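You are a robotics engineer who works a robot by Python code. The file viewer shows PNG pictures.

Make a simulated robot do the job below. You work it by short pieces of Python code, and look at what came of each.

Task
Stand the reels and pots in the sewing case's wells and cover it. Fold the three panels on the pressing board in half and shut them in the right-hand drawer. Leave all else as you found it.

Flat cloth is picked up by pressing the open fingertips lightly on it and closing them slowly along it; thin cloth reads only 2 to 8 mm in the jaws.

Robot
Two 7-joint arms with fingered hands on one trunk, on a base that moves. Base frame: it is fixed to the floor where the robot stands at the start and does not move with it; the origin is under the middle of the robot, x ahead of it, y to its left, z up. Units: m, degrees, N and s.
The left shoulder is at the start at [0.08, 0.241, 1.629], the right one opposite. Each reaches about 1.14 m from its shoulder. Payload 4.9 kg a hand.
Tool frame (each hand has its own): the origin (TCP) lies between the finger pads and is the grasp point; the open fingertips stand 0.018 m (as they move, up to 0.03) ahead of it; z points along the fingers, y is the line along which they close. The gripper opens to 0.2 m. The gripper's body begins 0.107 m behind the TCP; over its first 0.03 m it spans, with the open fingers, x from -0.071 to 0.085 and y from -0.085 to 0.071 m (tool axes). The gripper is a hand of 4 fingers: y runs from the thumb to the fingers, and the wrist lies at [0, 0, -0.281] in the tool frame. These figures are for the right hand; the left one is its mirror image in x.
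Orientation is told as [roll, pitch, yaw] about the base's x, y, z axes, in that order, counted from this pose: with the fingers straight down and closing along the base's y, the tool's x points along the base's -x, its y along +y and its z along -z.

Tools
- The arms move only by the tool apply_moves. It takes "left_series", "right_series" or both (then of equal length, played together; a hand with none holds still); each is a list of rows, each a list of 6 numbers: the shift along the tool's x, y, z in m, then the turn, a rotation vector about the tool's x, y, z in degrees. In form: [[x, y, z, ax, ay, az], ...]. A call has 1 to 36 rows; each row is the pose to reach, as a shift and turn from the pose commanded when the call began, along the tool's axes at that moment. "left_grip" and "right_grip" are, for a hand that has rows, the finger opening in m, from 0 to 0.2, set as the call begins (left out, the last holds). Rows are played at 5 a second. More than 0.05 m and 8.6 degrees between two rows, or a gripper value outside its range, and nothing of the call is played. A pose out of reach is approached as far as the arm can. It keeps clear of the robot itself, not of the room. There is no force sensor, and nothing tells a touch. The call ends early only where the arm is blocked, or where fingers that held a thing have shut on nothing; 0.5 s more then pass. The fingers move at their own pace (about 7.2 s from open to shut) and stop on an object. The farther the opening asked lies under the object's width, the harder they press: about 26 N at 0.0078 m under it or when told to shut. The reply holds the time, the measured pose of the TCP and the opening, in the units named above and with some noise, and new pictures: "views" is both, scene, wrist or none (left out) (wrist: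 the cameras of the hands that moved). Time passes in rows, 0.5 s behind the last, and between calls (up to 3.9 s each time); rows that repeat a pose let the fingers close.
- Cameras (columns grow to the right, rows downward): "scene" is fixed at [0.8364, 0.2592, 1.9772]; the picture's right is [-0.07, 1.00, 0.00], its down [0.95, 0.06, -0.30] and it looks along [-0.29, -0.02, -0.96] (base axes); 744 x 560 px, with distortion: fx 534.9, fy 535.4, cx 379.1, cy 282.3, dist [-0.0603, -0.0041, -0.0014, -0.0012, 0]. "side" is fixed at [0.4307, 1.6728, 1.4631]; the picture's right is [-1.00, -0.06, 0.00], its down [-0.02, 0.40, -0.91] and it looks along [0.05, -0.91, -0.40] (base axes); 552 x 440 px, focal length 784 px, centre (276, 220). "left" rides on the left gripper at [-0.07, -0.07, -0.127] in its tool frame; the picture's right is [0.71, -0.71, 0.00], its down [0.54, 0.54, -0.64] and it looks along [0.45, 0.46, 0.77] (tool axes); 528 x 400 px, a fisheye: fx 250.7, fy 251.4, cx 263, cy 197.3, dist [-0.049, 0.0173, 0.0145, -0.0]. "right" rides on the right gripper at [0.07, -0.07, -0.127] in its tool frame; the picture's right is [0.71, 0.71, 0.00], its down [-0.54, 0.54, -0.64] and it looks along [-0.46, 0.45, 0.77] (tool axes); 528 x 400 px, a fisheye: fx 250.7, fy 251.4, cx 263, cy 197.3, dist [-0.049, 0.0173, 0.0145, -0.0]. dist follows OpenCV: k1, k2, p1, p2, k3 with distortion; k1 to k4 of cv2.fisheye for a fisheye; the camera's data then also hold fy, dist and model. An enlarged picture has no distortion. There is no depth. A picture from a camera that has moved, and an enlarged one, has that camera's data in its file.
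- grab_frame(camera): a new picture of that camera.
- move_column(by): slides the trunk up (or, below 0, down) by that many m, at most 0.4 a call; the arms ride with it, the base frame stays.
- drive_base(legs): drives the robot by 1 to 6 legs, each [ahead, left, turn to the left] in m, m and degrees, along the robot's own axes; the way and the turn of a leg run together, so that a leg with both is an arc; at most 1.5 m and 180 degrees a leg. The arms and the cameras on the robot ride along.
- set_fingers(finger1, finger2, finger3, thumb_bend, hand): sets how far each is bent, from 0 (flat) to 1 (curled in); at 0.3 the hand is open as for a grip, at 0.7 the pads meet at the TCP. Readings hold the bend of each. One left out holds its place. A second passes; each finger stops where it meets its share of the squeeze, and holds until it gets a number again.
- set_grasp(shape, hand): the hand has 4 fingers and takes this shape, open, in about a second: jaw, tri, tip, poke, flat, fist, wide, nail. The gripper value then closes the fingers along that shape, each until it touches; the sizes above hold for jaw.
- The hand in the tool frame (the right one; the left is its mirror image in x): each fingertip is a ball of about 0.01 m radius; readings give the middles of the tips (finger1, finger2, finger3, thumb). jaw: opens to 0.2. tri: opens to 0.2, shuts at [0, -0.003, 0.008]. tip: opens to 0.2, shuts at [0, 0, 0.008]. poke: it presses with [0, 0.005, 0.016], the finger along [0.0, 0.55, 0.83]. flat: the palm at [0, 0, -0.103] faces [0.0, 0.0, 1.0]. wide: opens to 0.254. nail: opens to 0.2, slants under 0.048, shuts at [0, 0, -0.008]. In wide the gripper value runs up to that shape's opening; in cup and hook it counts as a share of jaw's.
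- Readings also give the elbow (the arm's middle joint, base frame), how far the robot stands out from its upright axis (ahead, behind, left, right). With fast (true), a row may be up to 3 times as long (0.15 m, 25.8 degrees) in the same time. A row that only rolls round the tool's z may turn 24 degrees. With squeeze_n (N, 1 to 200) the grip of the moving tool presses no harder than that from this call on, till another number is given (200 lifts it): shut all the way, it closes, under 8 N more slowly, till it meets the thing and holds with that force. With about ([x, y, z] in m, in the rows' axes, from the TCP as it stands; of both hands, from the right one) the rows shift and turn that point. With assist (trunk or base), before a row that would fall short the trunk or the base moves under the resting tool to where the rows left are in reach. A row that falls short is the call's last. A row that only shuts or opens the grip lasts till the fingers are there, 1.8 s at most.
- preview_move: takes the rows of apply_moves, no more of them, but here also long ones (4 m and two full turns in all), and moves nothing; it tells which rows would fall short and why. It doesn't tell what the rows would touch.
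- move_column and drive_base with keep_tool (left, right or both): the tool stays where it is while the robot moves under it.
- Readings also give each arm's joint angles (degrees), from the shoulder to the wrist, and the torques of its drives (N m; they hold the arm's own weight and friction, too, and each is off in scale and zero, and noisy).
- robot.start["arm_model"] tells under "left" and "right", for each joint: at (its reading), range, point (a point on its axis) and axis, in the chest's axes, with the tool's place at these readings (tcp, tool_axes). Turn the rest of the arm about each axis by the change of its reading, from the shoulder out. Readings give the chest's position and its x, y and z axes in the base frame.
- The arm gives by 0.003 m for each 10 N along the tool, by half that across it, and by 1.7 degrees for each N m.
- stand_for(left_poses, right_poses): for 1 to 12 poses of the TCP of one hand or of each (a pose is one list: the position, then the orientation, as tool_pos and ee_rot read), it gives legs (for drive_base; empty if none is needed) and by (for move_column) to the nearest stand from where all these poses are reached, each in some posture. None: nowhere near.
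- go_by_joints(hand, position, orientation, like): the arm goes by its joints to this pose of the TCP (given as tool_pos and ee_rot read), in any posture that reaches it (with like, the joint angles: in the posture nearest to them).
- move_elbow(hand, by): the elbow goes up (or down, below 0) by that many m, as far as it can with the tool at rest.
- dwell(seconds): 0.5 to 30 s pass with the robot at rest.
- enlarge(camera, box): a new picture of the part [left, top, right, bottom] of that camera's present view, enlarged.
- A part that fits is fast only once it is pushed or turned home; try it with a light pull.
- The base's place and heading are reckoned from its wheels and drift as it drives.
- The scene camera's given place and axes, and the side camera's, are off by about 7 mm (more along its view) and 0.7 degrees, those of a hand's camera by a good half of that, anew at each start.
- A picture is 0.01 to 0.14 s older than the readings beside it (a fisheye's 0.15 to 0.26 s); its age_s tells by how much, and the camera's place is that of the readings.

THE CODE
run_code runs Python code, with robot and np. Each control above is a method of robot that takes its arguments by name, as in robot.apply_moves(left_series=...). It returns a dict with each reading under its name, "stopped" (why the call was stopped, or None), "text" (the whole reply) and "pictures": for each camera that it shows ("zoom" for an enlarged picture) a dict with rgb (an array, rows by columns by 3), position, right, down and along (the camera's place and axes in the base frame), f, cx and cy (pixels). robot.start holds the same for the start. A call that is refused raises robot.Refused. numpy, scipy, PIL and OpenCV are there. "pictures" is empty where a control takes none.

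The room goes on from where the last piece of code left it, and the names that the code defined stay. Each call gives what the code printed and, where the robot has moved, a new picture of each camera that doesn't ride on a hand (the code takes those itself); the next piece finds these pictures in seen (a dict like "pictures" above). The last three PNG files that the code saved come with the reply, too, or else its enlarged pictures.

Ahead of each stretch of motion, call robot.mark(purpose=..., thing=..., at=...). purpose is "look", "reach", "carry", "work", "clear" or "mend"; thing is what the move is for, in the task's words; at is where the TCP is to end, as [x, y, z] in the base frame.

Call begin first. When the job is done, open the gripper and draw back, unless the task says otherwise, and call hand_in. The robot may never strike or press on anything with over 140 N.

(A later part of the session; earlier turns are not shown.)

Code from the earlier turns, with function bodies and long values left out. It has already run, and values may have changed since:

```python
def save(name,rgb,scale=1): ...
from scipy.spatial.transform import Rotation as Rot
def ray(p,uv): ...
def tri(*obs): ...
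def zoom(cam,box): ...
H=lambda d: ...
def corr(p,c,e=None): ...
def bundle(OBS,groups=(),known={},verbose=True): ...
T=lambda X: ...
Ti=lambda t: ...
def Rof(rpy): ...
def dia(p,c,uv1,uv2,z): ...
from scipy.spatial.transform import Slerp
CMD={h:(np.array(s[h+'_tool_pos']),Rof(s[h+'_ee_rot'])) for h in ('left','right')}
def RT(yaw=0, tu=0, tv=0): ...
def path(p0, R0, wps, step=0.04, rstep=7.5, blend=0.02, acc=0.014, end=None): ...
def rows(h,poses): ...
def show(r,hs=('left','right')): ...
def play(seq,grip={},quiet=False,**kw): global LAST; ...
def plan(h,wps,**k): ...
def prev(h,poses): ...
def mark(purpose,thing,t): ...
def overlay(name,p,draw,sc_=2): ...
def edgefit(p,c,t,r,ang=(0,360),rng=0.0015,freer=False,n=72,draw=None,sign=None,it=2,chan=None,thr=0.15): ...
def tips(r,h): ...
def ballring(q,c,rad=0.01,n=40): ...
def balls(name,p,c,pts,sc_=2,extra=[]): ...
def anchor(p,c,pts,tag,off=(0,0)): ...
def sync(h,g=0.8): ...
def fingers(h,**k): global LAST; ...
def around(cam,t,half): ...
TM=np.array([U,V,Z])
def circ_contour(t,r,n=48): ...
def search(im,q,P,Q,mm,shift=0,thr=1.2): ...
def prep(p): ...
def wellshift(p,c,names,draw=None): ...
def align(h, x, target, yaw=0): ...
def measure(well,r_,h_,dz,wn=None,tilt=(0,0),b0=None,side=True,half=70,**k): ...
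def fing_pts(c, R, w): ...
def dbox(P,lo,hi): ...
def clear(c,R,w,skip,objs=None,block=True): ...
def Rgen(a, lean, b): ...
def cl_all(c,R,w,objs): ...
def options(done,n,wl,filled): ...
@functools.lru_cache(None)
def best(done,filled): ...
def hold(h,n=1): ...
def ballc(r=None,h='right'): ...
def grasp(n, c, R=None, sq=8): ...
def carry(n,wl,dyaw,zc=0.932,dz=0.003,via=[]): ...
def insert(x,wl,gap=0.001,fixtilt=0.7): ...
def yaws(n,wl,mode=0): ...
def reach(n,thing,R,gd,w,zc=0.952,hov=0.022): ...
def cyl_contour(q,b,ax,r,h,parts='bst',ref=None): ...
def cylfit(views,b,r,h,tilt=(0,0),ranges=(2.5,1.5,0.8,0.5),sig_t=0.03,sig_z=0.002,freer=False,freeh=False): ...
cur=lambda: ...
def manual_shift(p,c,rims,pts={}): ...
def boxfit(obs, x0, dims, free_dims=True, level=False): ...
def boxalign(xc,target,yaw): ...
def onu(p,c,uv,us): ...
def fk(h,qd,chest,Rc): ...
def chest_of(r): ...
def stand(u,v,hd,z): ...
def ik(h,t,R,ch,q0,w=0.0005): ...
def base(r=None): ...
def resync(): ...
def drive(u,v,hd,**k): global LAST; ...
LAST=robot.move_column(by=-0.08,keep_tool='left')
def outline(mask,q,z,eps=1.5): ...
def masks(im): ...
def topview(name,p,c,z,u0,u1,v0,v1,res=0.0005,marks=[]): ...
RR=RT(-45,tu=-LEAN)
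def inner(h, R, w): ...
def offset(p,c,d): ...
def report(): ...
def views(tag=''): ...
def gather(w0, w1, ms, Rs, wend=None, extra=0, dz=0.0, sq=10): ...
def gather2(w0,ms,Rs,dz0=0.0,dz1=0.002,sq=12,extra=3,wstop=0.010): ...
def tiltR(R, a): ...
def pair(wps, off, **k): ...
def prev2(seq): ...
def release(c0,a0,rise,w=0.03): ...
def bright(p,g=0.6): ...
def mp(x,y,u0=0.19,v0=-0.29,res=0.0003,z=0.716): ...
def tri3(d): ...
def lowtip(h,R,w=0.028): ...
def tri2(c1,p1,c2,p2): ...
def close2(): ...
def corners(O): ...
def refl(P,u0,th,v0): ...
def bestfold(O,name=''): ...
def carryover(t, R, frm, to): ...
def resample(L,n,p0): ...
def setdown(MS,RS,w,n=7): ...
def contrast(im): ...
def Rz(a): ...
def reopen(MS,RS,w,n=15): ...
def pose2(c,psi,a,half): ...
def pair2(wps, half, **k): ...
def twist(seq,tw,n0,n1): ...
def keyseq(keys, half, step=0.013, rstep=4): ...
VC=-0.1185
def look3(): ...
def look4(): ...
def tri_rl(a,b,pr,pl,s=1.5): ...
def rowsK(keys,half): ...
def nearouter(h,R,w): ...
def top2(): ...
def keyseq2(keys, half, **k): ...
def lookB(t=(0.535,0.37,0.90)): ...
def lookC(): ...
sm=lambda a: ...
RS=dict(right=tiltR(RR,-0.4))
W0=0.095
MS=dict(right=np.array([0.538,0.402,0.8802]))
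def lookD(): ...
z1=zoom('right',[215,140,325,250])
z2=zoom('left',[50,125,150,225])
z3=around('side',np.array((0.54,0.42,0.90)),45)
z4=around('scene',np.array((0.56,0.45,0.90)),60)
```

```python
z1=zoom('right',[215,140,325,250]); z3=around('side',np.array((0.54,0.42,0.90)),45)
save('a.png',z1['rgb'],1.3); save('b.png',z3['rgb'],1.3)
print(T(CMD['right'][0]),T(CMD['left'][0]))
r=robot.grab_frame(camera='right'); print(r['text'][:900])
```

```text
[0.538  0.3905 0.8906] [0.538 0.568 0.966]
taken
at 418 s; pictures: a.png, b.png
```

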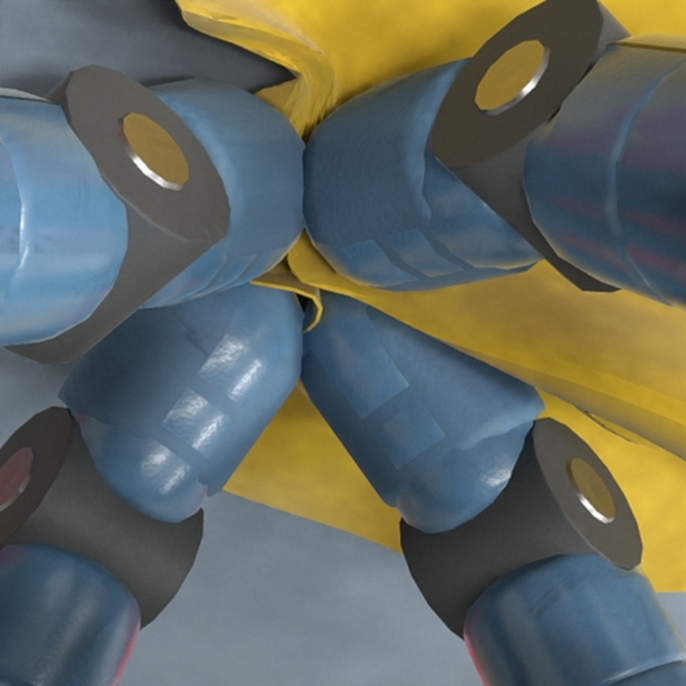

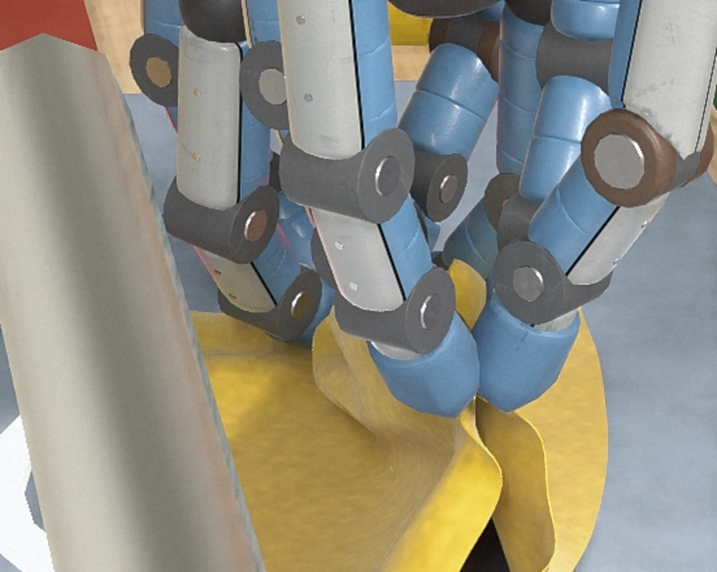

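```python
mark('carry','yellow panel',[0.535,0.372,0.98])
r0=T(CMD['right'][0]); l0=T(CMD['left'][0]); D0=np.linalg.norm(l0-r0); print(D0)
n=8; seq={'right':[],'left':[]}
slr=Slerp([0,1],Rot.from_matrix([CMD['right'][1],RR]))
for i in range(1,n+1):
    s=i/n; a=s*s*(3-2*s)
    l=l0+np.array([-0.002,-0.003,0.016])*a
    dz=(l0[2]-r0[2])*(1-a); d=D0
    r_=np.array([l[0],l[1]-np.sqrt(d*d-dz*dz),l[2]-dz])
    seq['left'].append((Ti(l),CMD['left'][1])); seq['right'].append((Ti(r_),slr(a).as_matrix()))
prev2(seq)
play(seq)
report()
pr,pl=lookD()
```

```text
0.1928523101960465
8 every row is in reach
left fingertips at the last pose, as now bent (base frame): [[0.415, 0.646, 0.971], [0.434, 0.649, 0.971], [0.432, 0.664, 0.973], [0.417, 0.659, 0.973]]
right fingertips at the last pose, as now bent (base frame): [[0.445, 0.466, 0.979], [0.464, 0.47, 0.979], [0.466, 0.451, 0.98], [0.448, 0.448, 0.98]]
t 420.1 stopped None
  right T [0.5332 0.3692 0.9838] err mm [-2.8 -2.9  1.8] deg [ 0.1  0.1 -0. ] grip 0.0205 elbowT [0.293 0.052 1.274] q [-30.7, 48.1, -35.7, 52.4, 22.6, -98.8, 12.6]
  left T [0.5368 0.565  0.9816] err mm [ 0.8 -0.  -0.4] deg [-0.1  0.1 -0.1] grip 0.0 elbowT [0.186 0.716 1.402] q [69.8, 72.7, -110.6, 96.8, 64.2, -76.1, -9.9]
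left [[-0.0122, -0.0024, 0.0096], [0.0019, 0.0105, 0.0102], [0.0127, 0.001, 0.0104], [0.0003, -0.009, 0.0101]] [[0.5265, 0.5591, 0.9714], [0.5456, 0.56, 0.9708], [0.5465, 0.5743, 0.9721], [0.5307, 0.5726, 0.9722]] dtq [ 0.76 -1.18  1.65  2.36 -0.03 -0.12 -0.01]
right [[0.0134, -0.001, 0.0045], [-0.0012, 0.0132, 0.0039], [-0.0132, -0.0011, 0.0052], [-0.0006, -0.0133, 0.0049]] [[0.523, 0.3775, 0.9784], [0.5434, 0.3773, 0.979], [0.5418, 0.3586, 0.9797], [0.5242, 0.3589, 0.9799]] dtq [-0.98  6.04  0.35 -0.92  0.09 -0.23 -0.04]
at 421 s; pictures: scene, side, a.png, b.png, c.png
```

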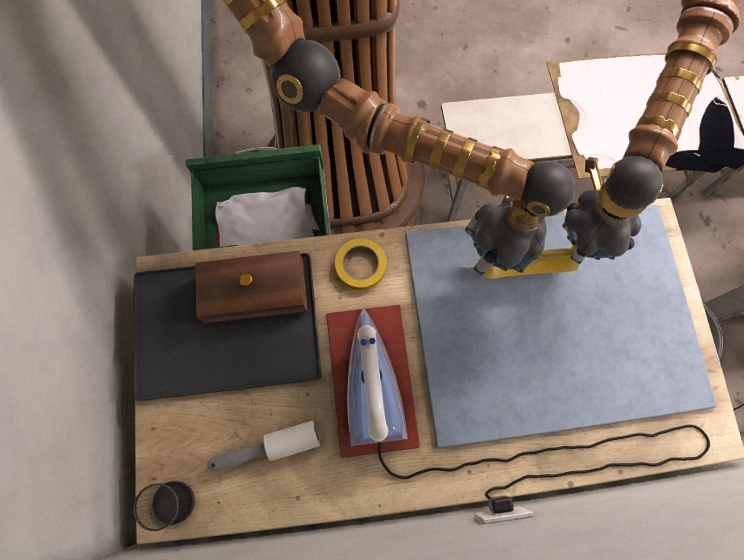

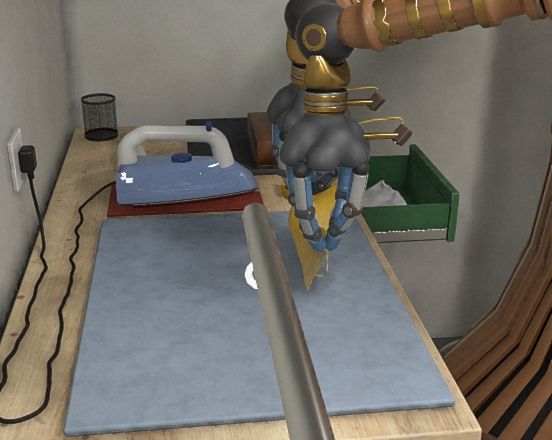

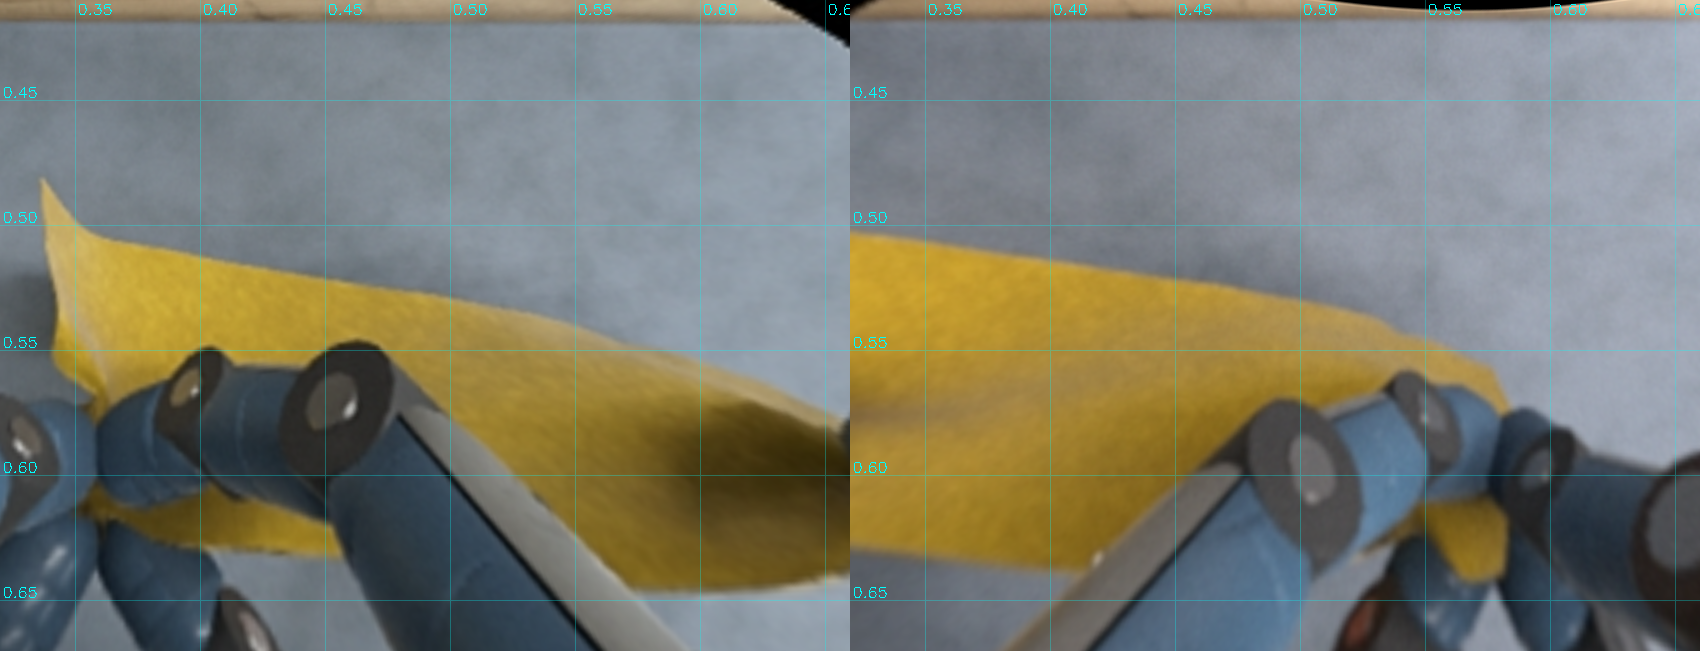

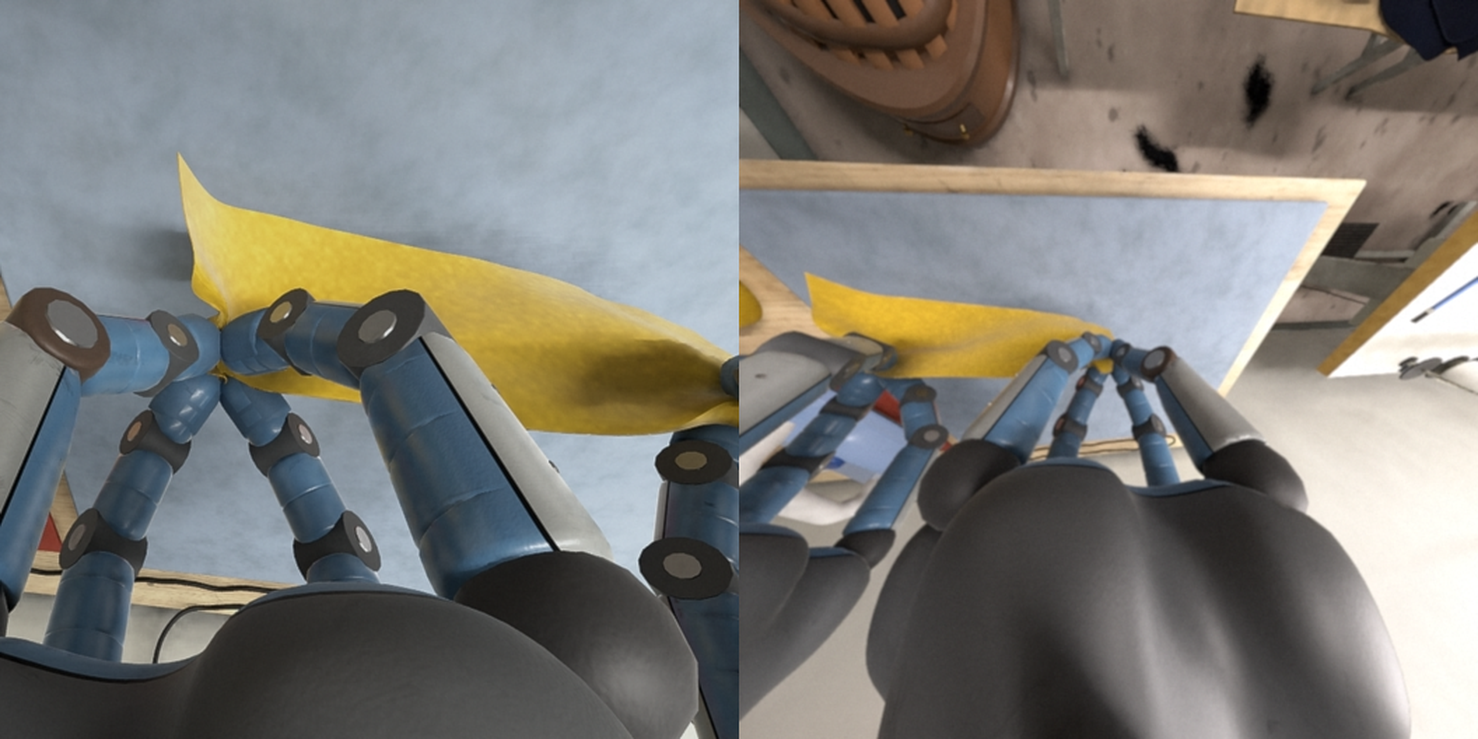

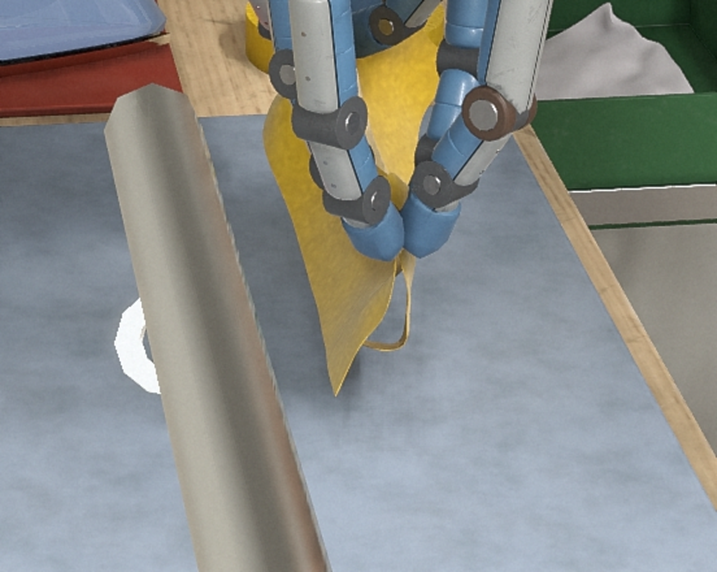

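```python
zr=zoom('right',[180,80,380,280]); zl=zoom('left',[0,80,280,280]); zs=around('scene',np.array((0.54,0.47,0.93)),75); zd=around('side',np.array((0.54,0.5,0.94)),60)
save('a.png',np.hstack([zr['rgb'],zl['rgb'][:zr['rgb'].shape[0]] if zl['rgb'].shape[0]>=zr['rgb'].shape[0] else np.pad(zl['rgb'],((0,zr['rgb'].shape[0]-zl['rgb'].shape[0]),(0,0),(0,0)))]),1.4)
save('b.png',zs['rgb'],1.3); save('c.png',zd['rgb'],1.5)
print(zr['rgb'].shape,zl['rgb'].shape,zs['rgb'].shape,zd['rgb'].shape)
```

```text
(528, 528, 3) (528, 528, 3) (564, 744, 3) (440, 552, 3)
at 426 s; pictures: a.png, b.png, c.png
```

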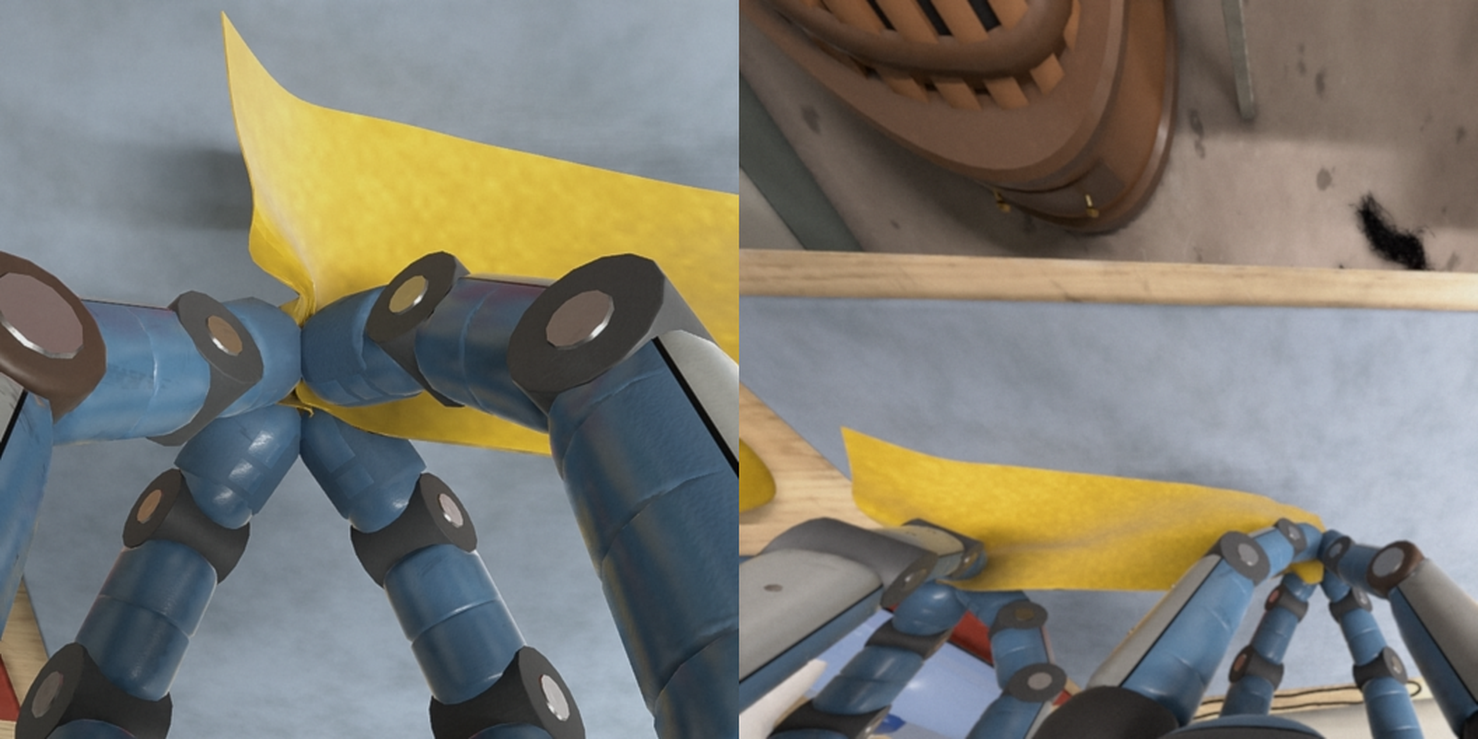

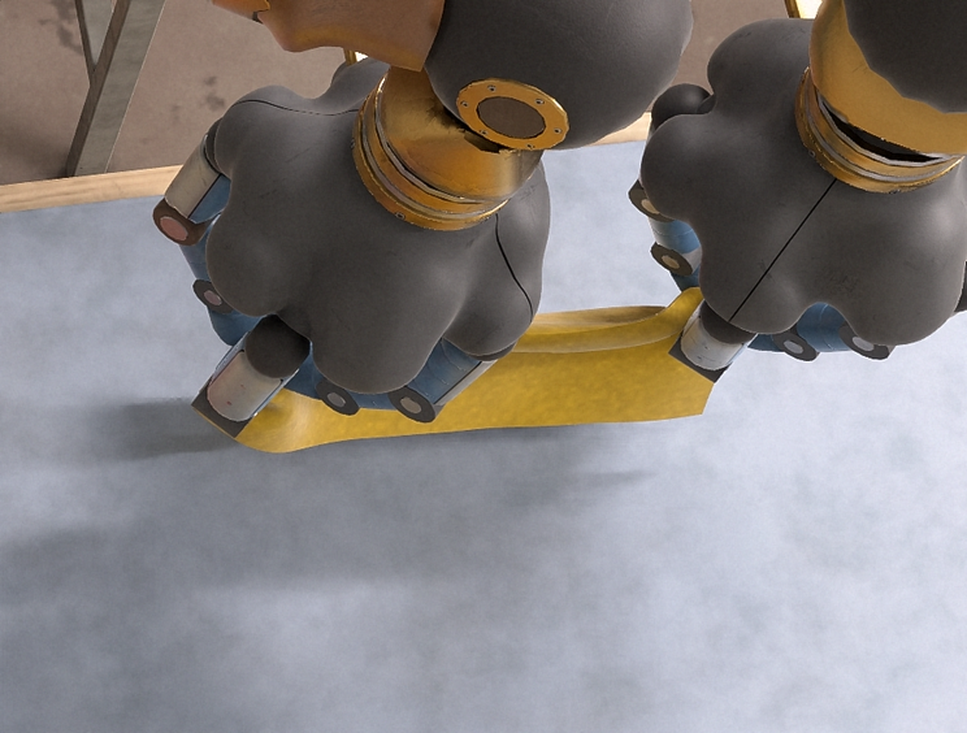

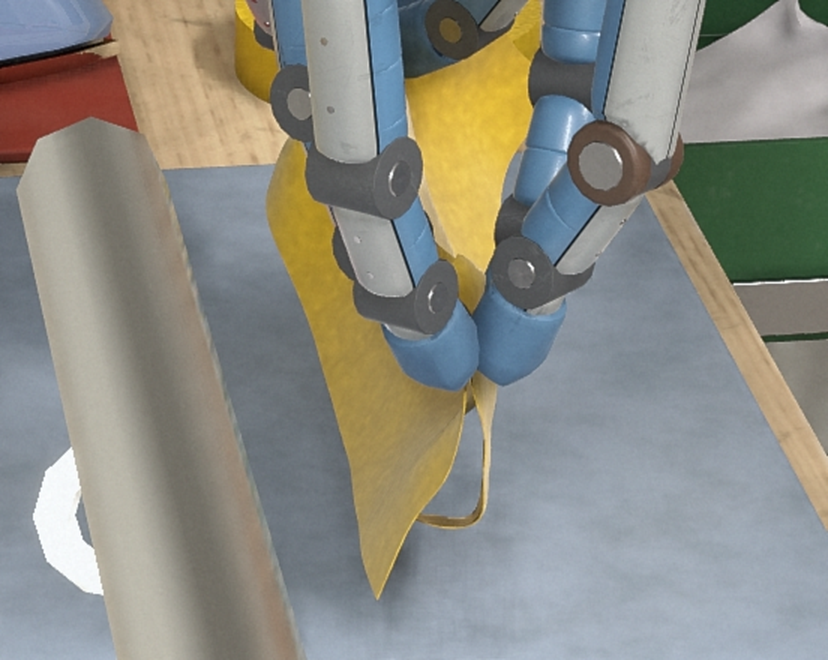

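```python
def tz(pa,ca,a,pb,cb,b):
    qa=corr(pa,ca); qb=corr(pb,cb); oa,da=ray(qa,np.array(a,float)); ob,db=ray(qb,np.array(b,float))
    X=tri2(oa,oa+da,ob,ob+db); e=np.linalg.norm(np.cross(X-oa,da/np.linalg.norm(da)))
    return T(X).round(4),round(e*1000,1)
print('NR',tz(zr,'right',(223/1.4,11/1.4),zl,'left',((843-739.2)/1.4,427/1.4)))
print('NR knee',tz(zr,'right',(250/1.4,255/1.4),zl,'left',((855-739.2)/1.4,505/1.4)))
print('near edge bend',tz(zr,'right',(305/1.4,103/1.4),zl,'left',((935-739.2)/1.4,460/1.4)))
print('FL',tz(zs,'scene',(702/1.3,413/1.3),zd,'side',(378/1.5,599/1.5)))
print('FR bulge',tz(zs,'scene',(275/1.3,452/1.3),zd,'side',(267/1.5,205/1.5)))
# where the rays of the near-left curl run
qd=corr(zd,'side')
for nm,px in (('NL tip',(420,520)),('NL knee',(483,520))):
    o,d=ray(qd,np.array(px)/1.5); o=T(o); d=TM@d
    print(nm,[(o+d*(v-o[1])/d[1]).round(3).tolist() for v in (0.56,0.58,0.60)])
ps=zoom('scene',[190,150,330,260]); save('a.png',bright(ps,0.8)['rgb'],1.4)
z3=around('side',np.array([0.27,-0.10,0.76]),45); save('b.png',z3['rgb'],1.4)
print(LAST['right_joint angles'],LAST['left_joint angles'])
```

```text
NR (array([0.4661, 0.3493, 0.9457]), np.float64(0.6))
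NR knee (array([0.4959, 0.3587, 0.9762]), np.float64(5.8))
near edge bend (array([0.4842, 0.3646, 0.9368]), np.float64(1.3))
FL (array([0.5614, 0.5726, 0.8983]), np.float64(0.0))
FR bulge (array([0.5643, 0.3756, 0.9257]), np.float64(0.1))
NL tip [[0.548, 0.56, 0.915], [0.552, 0.58, 0.925], [0.556, 0.6, 0.936]]
NL knee [[0.531, 0.56, 0.913], [0.535, 0.58, 0.924], [0.539, 0.6, 0.935]]
[-30.7, 48.1, -35.7, 52.4, 22.6, -98.8, 12.6] [69.8, 72.7, -110.6, 96.8, 64.2, -76.1, -9.9]
at 430 s; pictures: a.png, b.png
```

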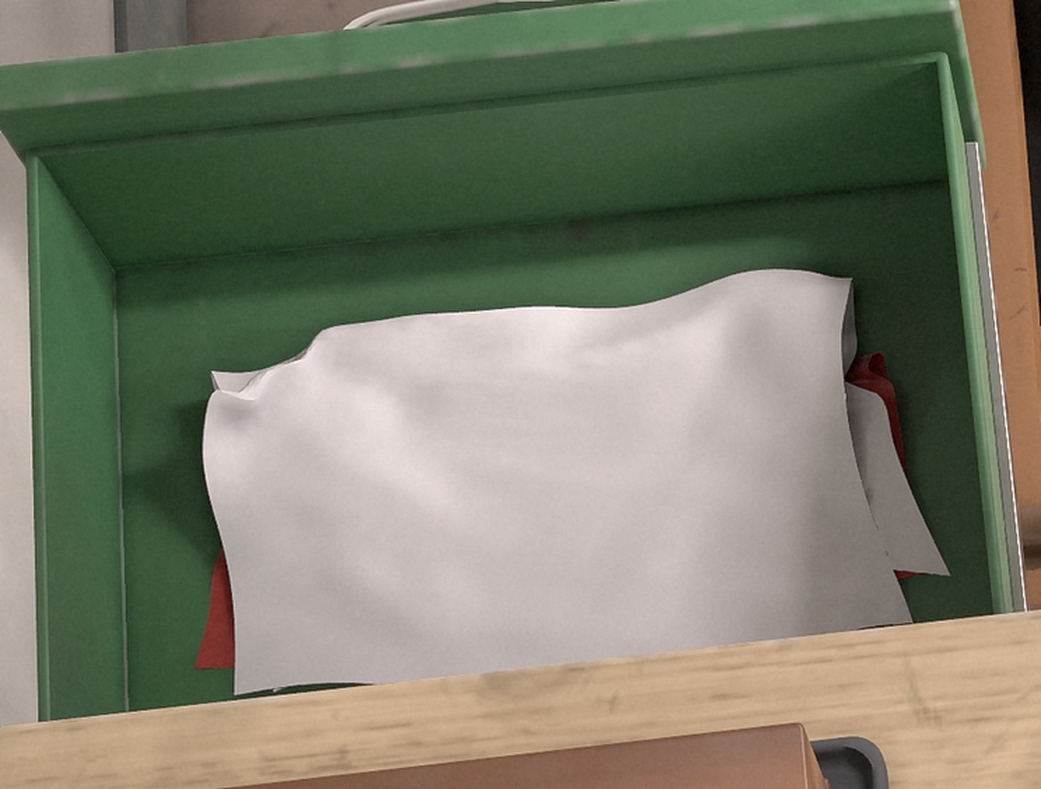

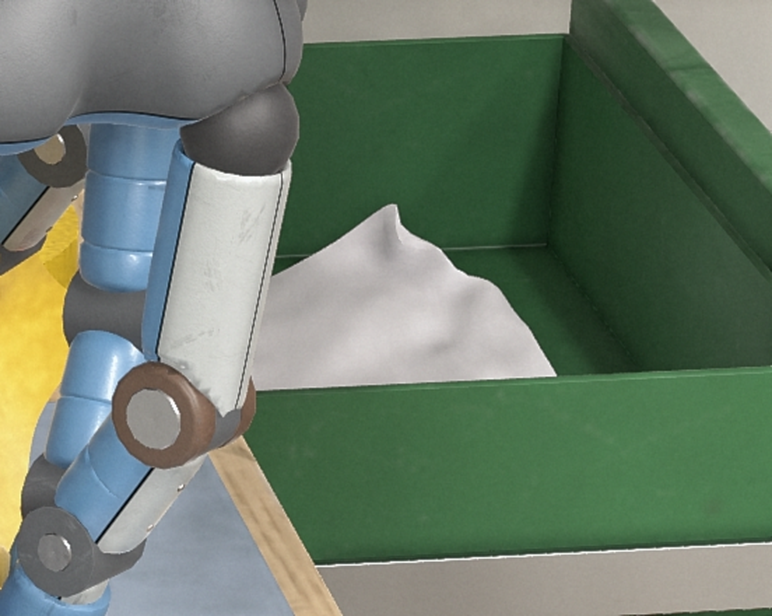

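```python
HALF=0.0975
keys=[(0.33,0.15,0.985,0,22,8,0),(0.31,VC+0.003,0.94,0,28,20,0),(0.32,VC+0.003,0.87,0,33,28,0),(0.345,VC+0.003,0.84,0,35,30,0)]
seq=keyseq2(keys,HALF,step=0.04,acc=0.01,blend=0.03)
for a,b in zip(seq['right'],seq['left']): print(T(a[0]).round(3),T(b[0]).round(3),round(np.linalg.norm(a[0]-b[0]),4))
prev2(seq)
```

```text
[0.533 0.367 0.982] [0.533 0.56  0.982] 0.1929
[0.525 0.355 0.982] [0.525 0.548 0.982] 0.193
[0.512 0.335 0.982] [0.512 0.528 0.982] 0.1931
[0.494 0.306 0.983] [0.494 0.5   0.983] 0.1933
[0.473 0.274 0.983] [0.473 0.467 0.983] 0.1935
[0.452 0.241 0.983] [0.452 0.435 0.983] 0.1937
[0.43  0.208 0.984] [0.43  0.402 0.984] 0.194
[0.409 0.176 0.984] [0.409 0.37  0.984] 0.1942
[0.388 0.143 0.984] [0.388 0.338 0.984] 0.1944
[0.367 0.111 0.984] [0.367 0.305 0.984] 0.1946
[0.346 0.078 0.985] [0.346 0.273 0.985] 0.1948
[0.331 0.044 0.983] [0.331 0.239 0.983] 0.195
[0.327 0.006 0.977] [0.327 0.201 0.977] 0.195
[ 0.324 -0.032  0.971] [0.324 0.163 0.971] 0.195
[ 0.321 -0.07   0.964] [0.321 0.125 0.964] 0.195
[ 0.318 -0.108  0.958] [0.318 0.087 0.958] 0.195
[ 0.315 -0.146  0.951] [0.315 0.049 0.951] 0.195
[ 0.312 -0.184  0.945] [0.312 0.011 0.945] 0.195
[ 0.312 -0.206  0.933] [ 0.312 -0.011  0.933] 0.195
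[ 0.314 -0.213  0.909] [ 0.314 -0.018  0.909] 0.195
[ 0.32  -0.213  0.876] [ 0.32  -0.018  0.876] 0.195
[ 0.332 -0.213  0.856] [ 0.332 -0.018  0.856] 0.195
[ 0.341 -0.213  0.844] [ 0.341 -0.018  0.844] 0.195
[ 0.345 -0.213  0.84 ] [ 0.345 -0.018  0.84 ] 0.195
24 every row is in reach
left fingertips at the last pose, as now bent (base frame): [[0.342, 0.04, 0.825], [0.358, 0.042, 0.836], [0.355, 0.056, 0.837], [0.342, 0.053, 0.828]]
right fingertips at the last pose, as now bent (base frame): [[0.368, -0.149, 0.829], [0.38, -0.137, 0.838], [0.389, -0.151, 0.843], [0.378, -0.163, 0.835]]
at 431 s; pictures: scene, side
```

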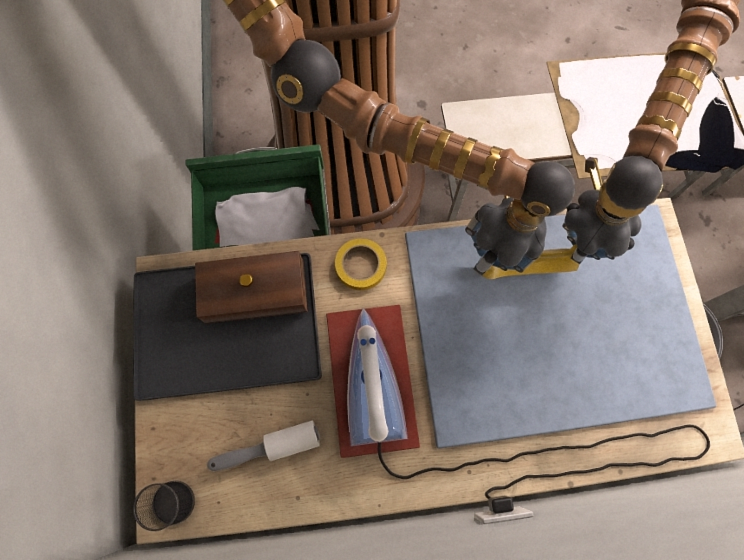

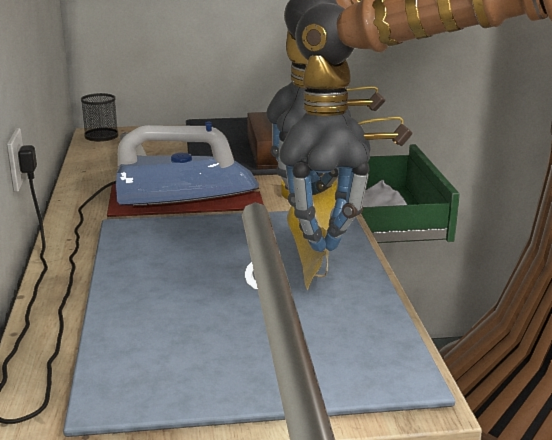

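```python
mark('carry','yellow panel',[0.345,VC,0.84])
play(seq)
report()
pr,pl,ps,z3=look4()
```

```text
t 437.4 stopped None
  right T [ 0.3418 -0.2162  0.8395] err mm [-3.2 -3.2 -0.5] deg [ 0.5  0.  -0.3] grip 0.0203 elbowT [-0.225 -0.175  1.159] q [-5.8, -35.2, 7.7, 118.1, -2.2, -48.2, -71.3]
  left T [ 0.3466 -0.0183  0.8395] err mm [ 1.6 -0.3 -0.5] deg [ 0.2 -0.1 -0.1] grip 0.0 elbowT [0.158 0.362 1.128] q [24.5, 22.2, -112.0, 95.5, -14.7, -92.8, 45.2]
left [[-0.0122, -0.0024, 0.0096], [0.0019, 0.0105, 0.0102], [0.0107, 0.0022, 0.0104], [0.0003, -0.009, 0.0101]] [[0.3441, -0.0241, 0.8251], [0.36, -0.0233, 0.8357], [0.3597, -0.0112, 0.8368], [0.347, -0.0106, 0.8283]] dtq [  1.   -15.44  -7.02   9.11  -0.95  -0.41  -0.01]
right [[0.0136, -0.0004, 0.0035], [-0.0012, 0.0132, 0.0039], [-0.013, -0.0005, 0.0049], [-0.0006, -0.0133, 0.0049]] [[0.3331, -0.2133, 0.8288], [0.3486, -0.2043, 0.838], [0.3545, -0.2207, 0.8429], [0.3414, -0.2296, 0.8349]] dtq [ -0.7  -23.02  -2.28   1.99  -0.25   1.05   0.01]
at 439 s; pictures: scene, side, b.png, a.png, c.png
```

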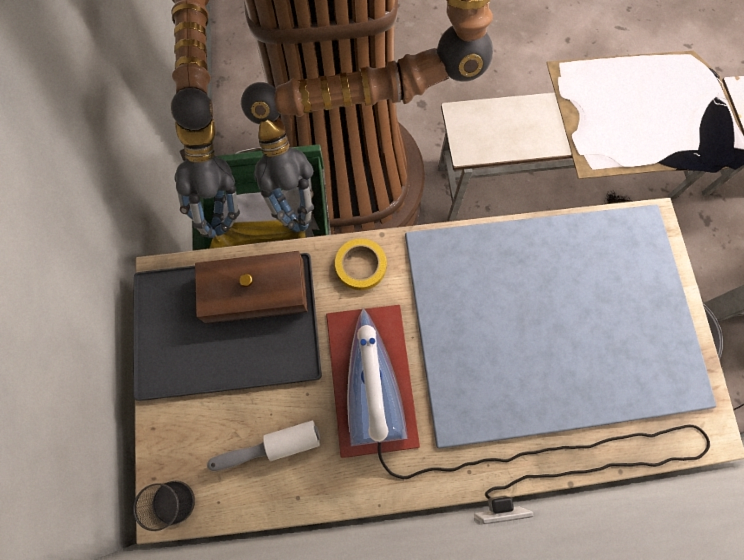

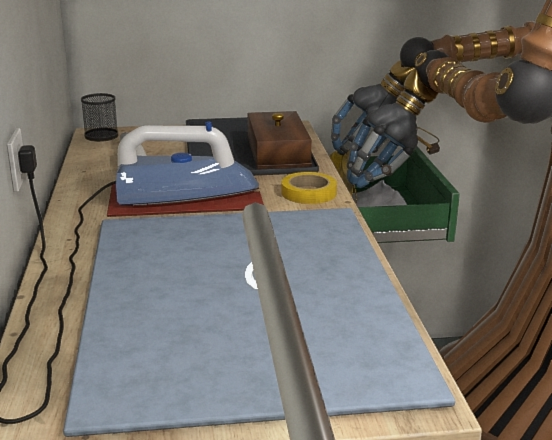

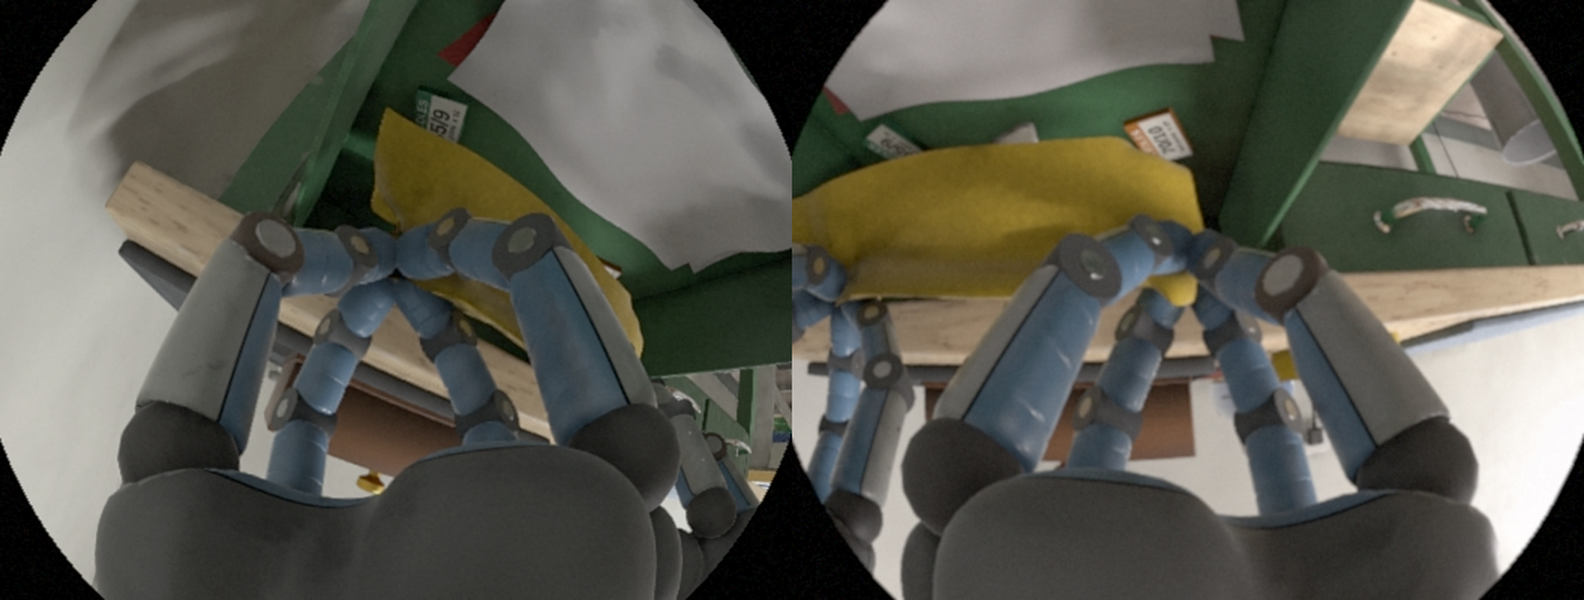

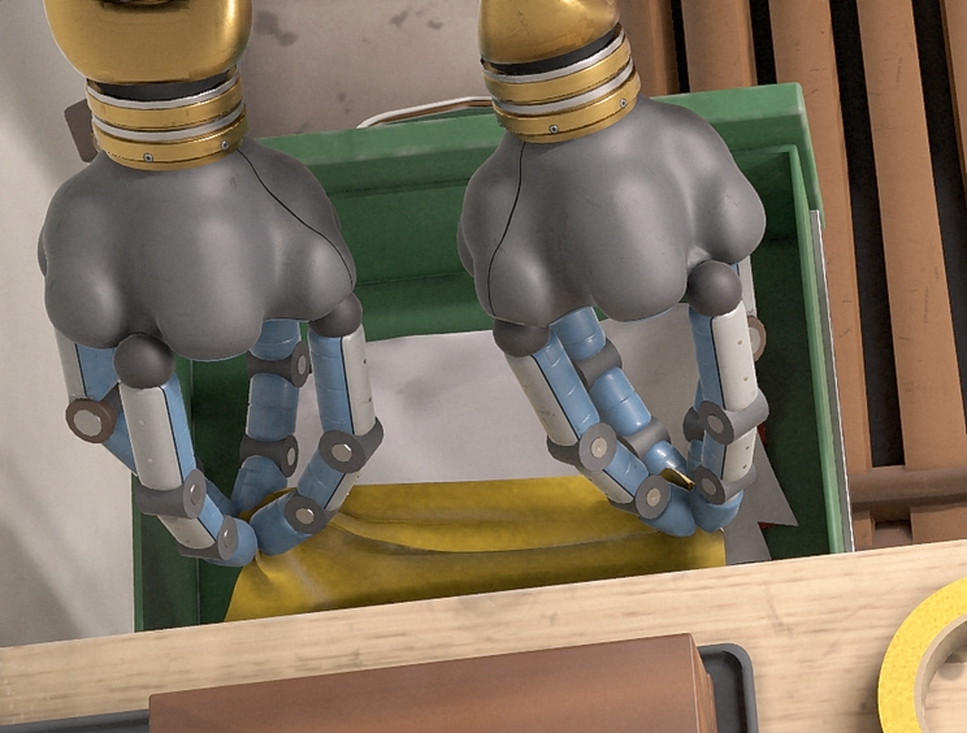

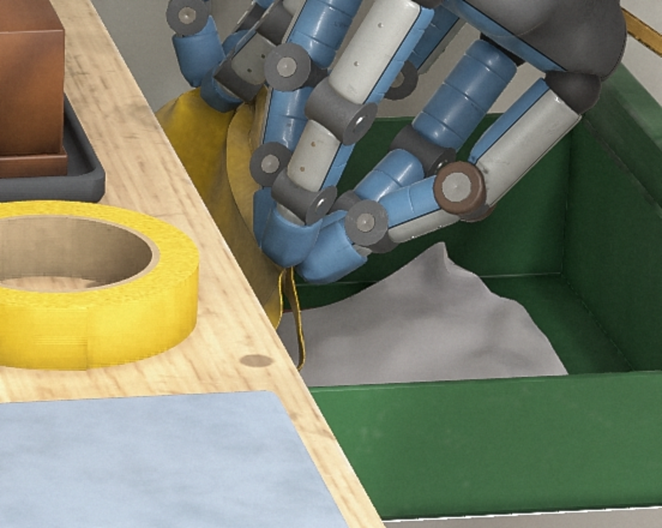

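```python
qr=corr(pr,'right'); ql=corr(pl,'left')
def mask_y(p):
    a=p['rgb'].astype(float); return (a[...,0]>1.6*a[...,2]+10)&(a[...,1]>1.4*a[...,2]+8)&(a[...,0]>0.95*a[...,1])
mr=mask_y(pr); ml=mask_y(pl)
def topedge(m,x0,x1,y0,y1):
    P=[]
    for x in range(x0,x1,2):
        ys=np.where(m[y0:y1,x])[0]
        if len(ys)>3: P.append((x+0.5,y0+ys[0]))
    return np.array(P,float)
Er=topedge(mr,259,425,60,260); El=topedge(ml,2,268,80,200)
for e in Er[::6]:
    best=None
    for l in El:
        oa,da=ray(qr,e); ob,db=ray(ql,l); X=tri2(oa,oa+da,ob,ob+db); d=np.linalg.norm(np.cross(X-oa,da/np.linalg.norm(da))); t=T(X)
        if 0.28<t[0]<0.42 and 0.72<t[2]<0.83 and (best is None or d<best[0]): best=(d,l,t)
    if best: print(e,best[1],best[2].round(3),round(best[0]*1000,1))
zr=zoom('right',[220,40,440,260]); zl=zoom('left',[0,30,300,260])
h=max(zr['rgb'].shape[0],zl['rgb'].shape[0]); pad=lambda a:np.pad(a,((0,h-a.shape[0]),(0,0),(0,0)))
save('a.png',np.hstack([pad(bright(zr,0.7)['rgb']),pad(bright(zl,0.7)['rgb'])]),1.5)
o,d=ray(qr,np.array([388,108])/1.5); o=T(o); d=TM@d
print([((o+d*s/np.linalg.norm(d)).round(3).tolist(),round(float(np.linalg.norm(o+d*s/np.linalg.norm(d)-T(LAST['right_tool_pos']))),3)) for s in (0.13,0.14,0.15,0.16,0.17,0.18)])
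```

```text
[259.5  71. ] [ 46.5 112. ] [ 0.371 -0.258  0.721] 0.1
[271.5  79. ] [  4.5 131. ] [ 0.318 -0.247  0.776] 0.4
[283.5  86. ] [  4.5 131. ] [ 0.313 -0.238  0.781] 0.7
[295.5  91. ] [ 68.5 105. ] [ 0.368 -0.218  0.724] 0.0
[307.5  96. ] [ 14.5 126. ] [ 0.31  -0.221  0.78 ] 0.0
[319.5 103. ] [ 12.5 127. ] [ 0.304 -0.213  0.786] 0.0
[331.5 111. ] [ 64.5 106. ] [ 0.336 -0.189  0.753] 0.0
[343.5 120. ] [ 70.5 105. ] [ 0.332 -0.178  0.757] 0.0
[355.5 129. ] [ 82.5 102. ] [ 0.333 -0.164  0.757] 0.1
[367.5 139. ] [98.5 98. ] [ 0.334 -0.148  0.756] 0.1
[379.5 151. ] [114.5  97. ] [ 0.335 -0.132  0.758] 0.1
[391.5 164. ] [136.5  95. ] [ 0.336 -0.112  0.759] 0.1
[403.5 174. ] [138.5  96. ] [ 0.326 -0.104  0.77 ] 0.0
[415.5 190. ] [198.5  91. ] [ 0.342 -0.063  0.76 ] 0.0
[([0.286, -0.256, 0.809], 0.075), ([0.293, -0.256, 0.802], 0.073), ([0.3, -0.256, 0.794], 0.073), ([0.307, -0.256, 0.787], 0.074), ([0.315, -0.256, 0.78], 0.077), ([0.322, -0.257, 0.773], 0.08)]
at 440 s; pictures: a.png
```

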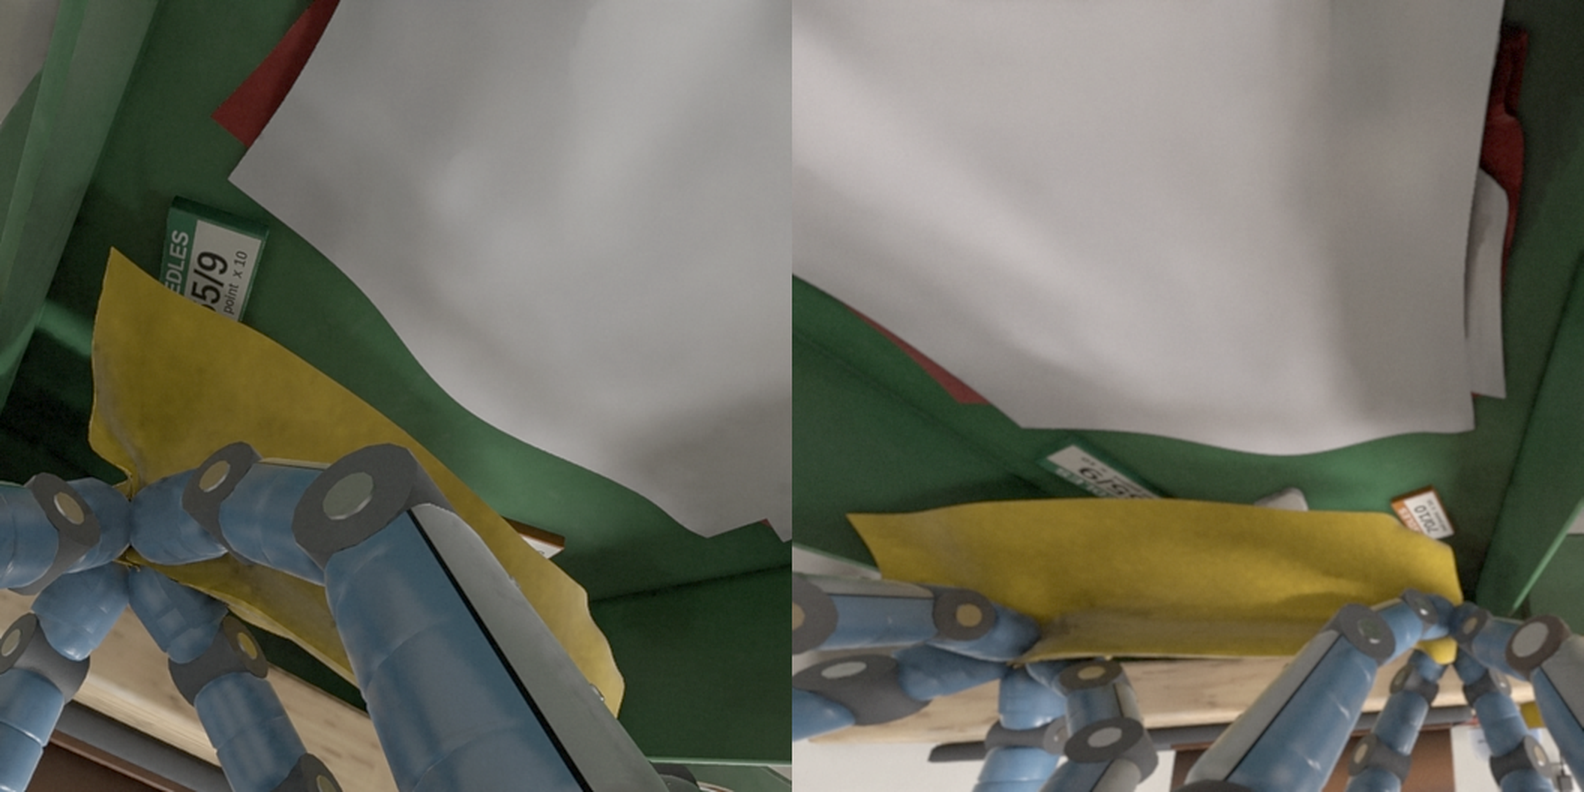

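```python
print('NR',tz(zr,'right',(111/1.5,247/1.5),zl,'left',((847-792)/1.5,514/1.5)))
print('NL bend a',tz(zr,'right',(585/1.5,590/1.5),zl,'left',((1390-792)/1.5,515/1.5)))
print('NL bend b',tz(zr,'right',(624/1.5,680/1.5),zl,'left',((1452-792)/1.5,548/1.5)))
print('white FR',tz(zr,'right',(228/1.5,180/1.5),zl,'left',((1022-792)/1.5,428/1.5)))
print('white FL',tz(zr,'right',(707/1.5,538/1.5),zl,'left',((1473-792)/1.5,430/1.5)))
print('packet',tz(zr,'right',(268/1.5,226/1.5),zl,'left',((1073-792)/1.5,445/1.5)))
print('packet2',tz(zr,'right',(565/1.5,540/1.5),zl,'left',((1432-792)/1.5,487/1.5)))
for h in ('right','left'): print(h,T(LAST[h+'_tool_pos']), 'cam',T((qr if h=='right' else ql)['position']).round(3))
```

```text
NR (array([ 0.3142, -0.2577,  0.779 ]), np.float64(1.2))
NL bend a (array([ 0.3458, -0.0471,  0.7589]), np.float64(0.5))
NL bend b (array([ 0.3515, -0.0125,  0.7792]), np.float64(1.4))
white FR (array([ 0.3355, -0.2364,  0.7079]), np.float64(0.7))
white FL (array([0.3361, 0.0051, 0.7094]), np.float64(1.0))
packet (array([ 0.3403, -0.2176,  0.711 ]), np.float64(1.2))
packet2 (array([ 0.3783, -0.0187,  0.7096]), np.float64(0.8))
right [ 0.3418 -0.2162  0.8395] cam [ 0.195 -0.253  0.901]
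left [ 0.3466 -0.0183  0.8395] cam [ 0.194 -0.034  0.884]
at 440 s; pictures: none, as the robot has not moved
```

```python
VY=VC+0.007
keys=[(0.366,VY,0.815,41,33,0),(0.364,VY,0.789,37,35,0),(0.340,VY,0.778,29,35,0),(0.318,VY,0.772,22,35,0)]
seq=keyseq(keys,HALF)
def camclear(seq):
    out=[]
    for h,o in (('right',[0.07,-0.07,-0.127]),('left',[-0.07,-0.07,-0.127])):
        d=[]
        for p,R in seq[h]:
            c=T(p+R@np.array(o)); d.append(np.hypot(max(0,c[0]-0.155),max(0,c[2]-0.815)))
        out.append((h,round(min(d),3)))
    return out
print(camclear(seq)); prev2(seq)
for a in seq['left']: print(T(a[0]).round(3),end=' ')
mark('carry','yellow panel',[0.262,VY,0.76])
play(seq)
report()
pr,pl,ps,z3=look4()
```

```text
[('right', np.float64(0.062)), ('left', np.float64(0.044))]
11 every row is in reach
left fingertips at the last pose, as now bent (base frame): [[0.312, 0.038, 0.758], [0.329, 0.041, 0.765], [0.327, 0.054, 0.766], [0.313, 0.051, 0.76]]
right fingertips at the last pose, as now bent (base frame): [[0.338, -0.152, 0.764], [0.351, -0.138, 0.768], [0.363, -0.151, 0.772], [0.35, -0.164, 0.767]]
[ 0.347 -0.018  0.838] [ 0.353 -0.016  0.831] [ 0.361 -0.015  0.821] [ 0.365 -0.014  0.81 ] [ 0.365 -0.014  0.797] [ 0.359 -0.014  0.787] [ 0.348 -0.014  0.782] [ 0.336 -0.014  0.777] [ 0.326 -0.014  0.774] [ 0.32  -0.014  0.773] [ 0.318 -0.014  0.772] t 442.5 stopped None
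  right T [ 0.315  -0.2114  0.7713] err mm [-3.  -2.4 -0.7] deg [ 0.5  0.1 -0.1] grip 0.0202 elbowT [-0.19  -0.181  1.143] q [-8.4, -30.5, 8.3, 110.3, -2.4, -58.3, -76.1]
  left T [ 0.3195 -0.014   0.7718] err mm [ 1.5 -0.  -0.2] deg [ 0.1 -0.1 -0.2] grip 0.0 elbowT [0.143 0.356 1.123] q [25.1, 19.5, -108.1, 88.5, -4.1, -86.1, 40.1]
left [[-0.0115, -0.0017, 0.0098], [0.0019, 0.0105, 0.0102], [0.0107, 0.0022, 0.0104], [0.0003, -0.009, 0.0101]] [[0.3148, -0.0199, 0.7586], [0.3317, -0.019, 0.7651], [0.3317, -0.007, 0.7662], [0.3174, -0.0064, 0.7608]] dtq [  0.32 -15.88  -6.95   9.05  -0.65  -0.44  -0.05]
right [[0.0136, -0.0004, 0.0035], [-0.0012, 0.0132, 0.0039], [-0.013, -0.0005, 0.0049], [-0.0006, -0.0133, 0.0049]] [[0.3039, -0.2097, 0.7629], [0.3202, -0.199, 0.7679], [0.3285, -0.2146, 0.7718], [0.3147, -0.225, 0.7673]] dtq [ -0.57 -22.07  -2.23   0.84  -0.45   0.64   0.02]
at 444 s; pictures: scene, side, b.png, a.png, c.png
```

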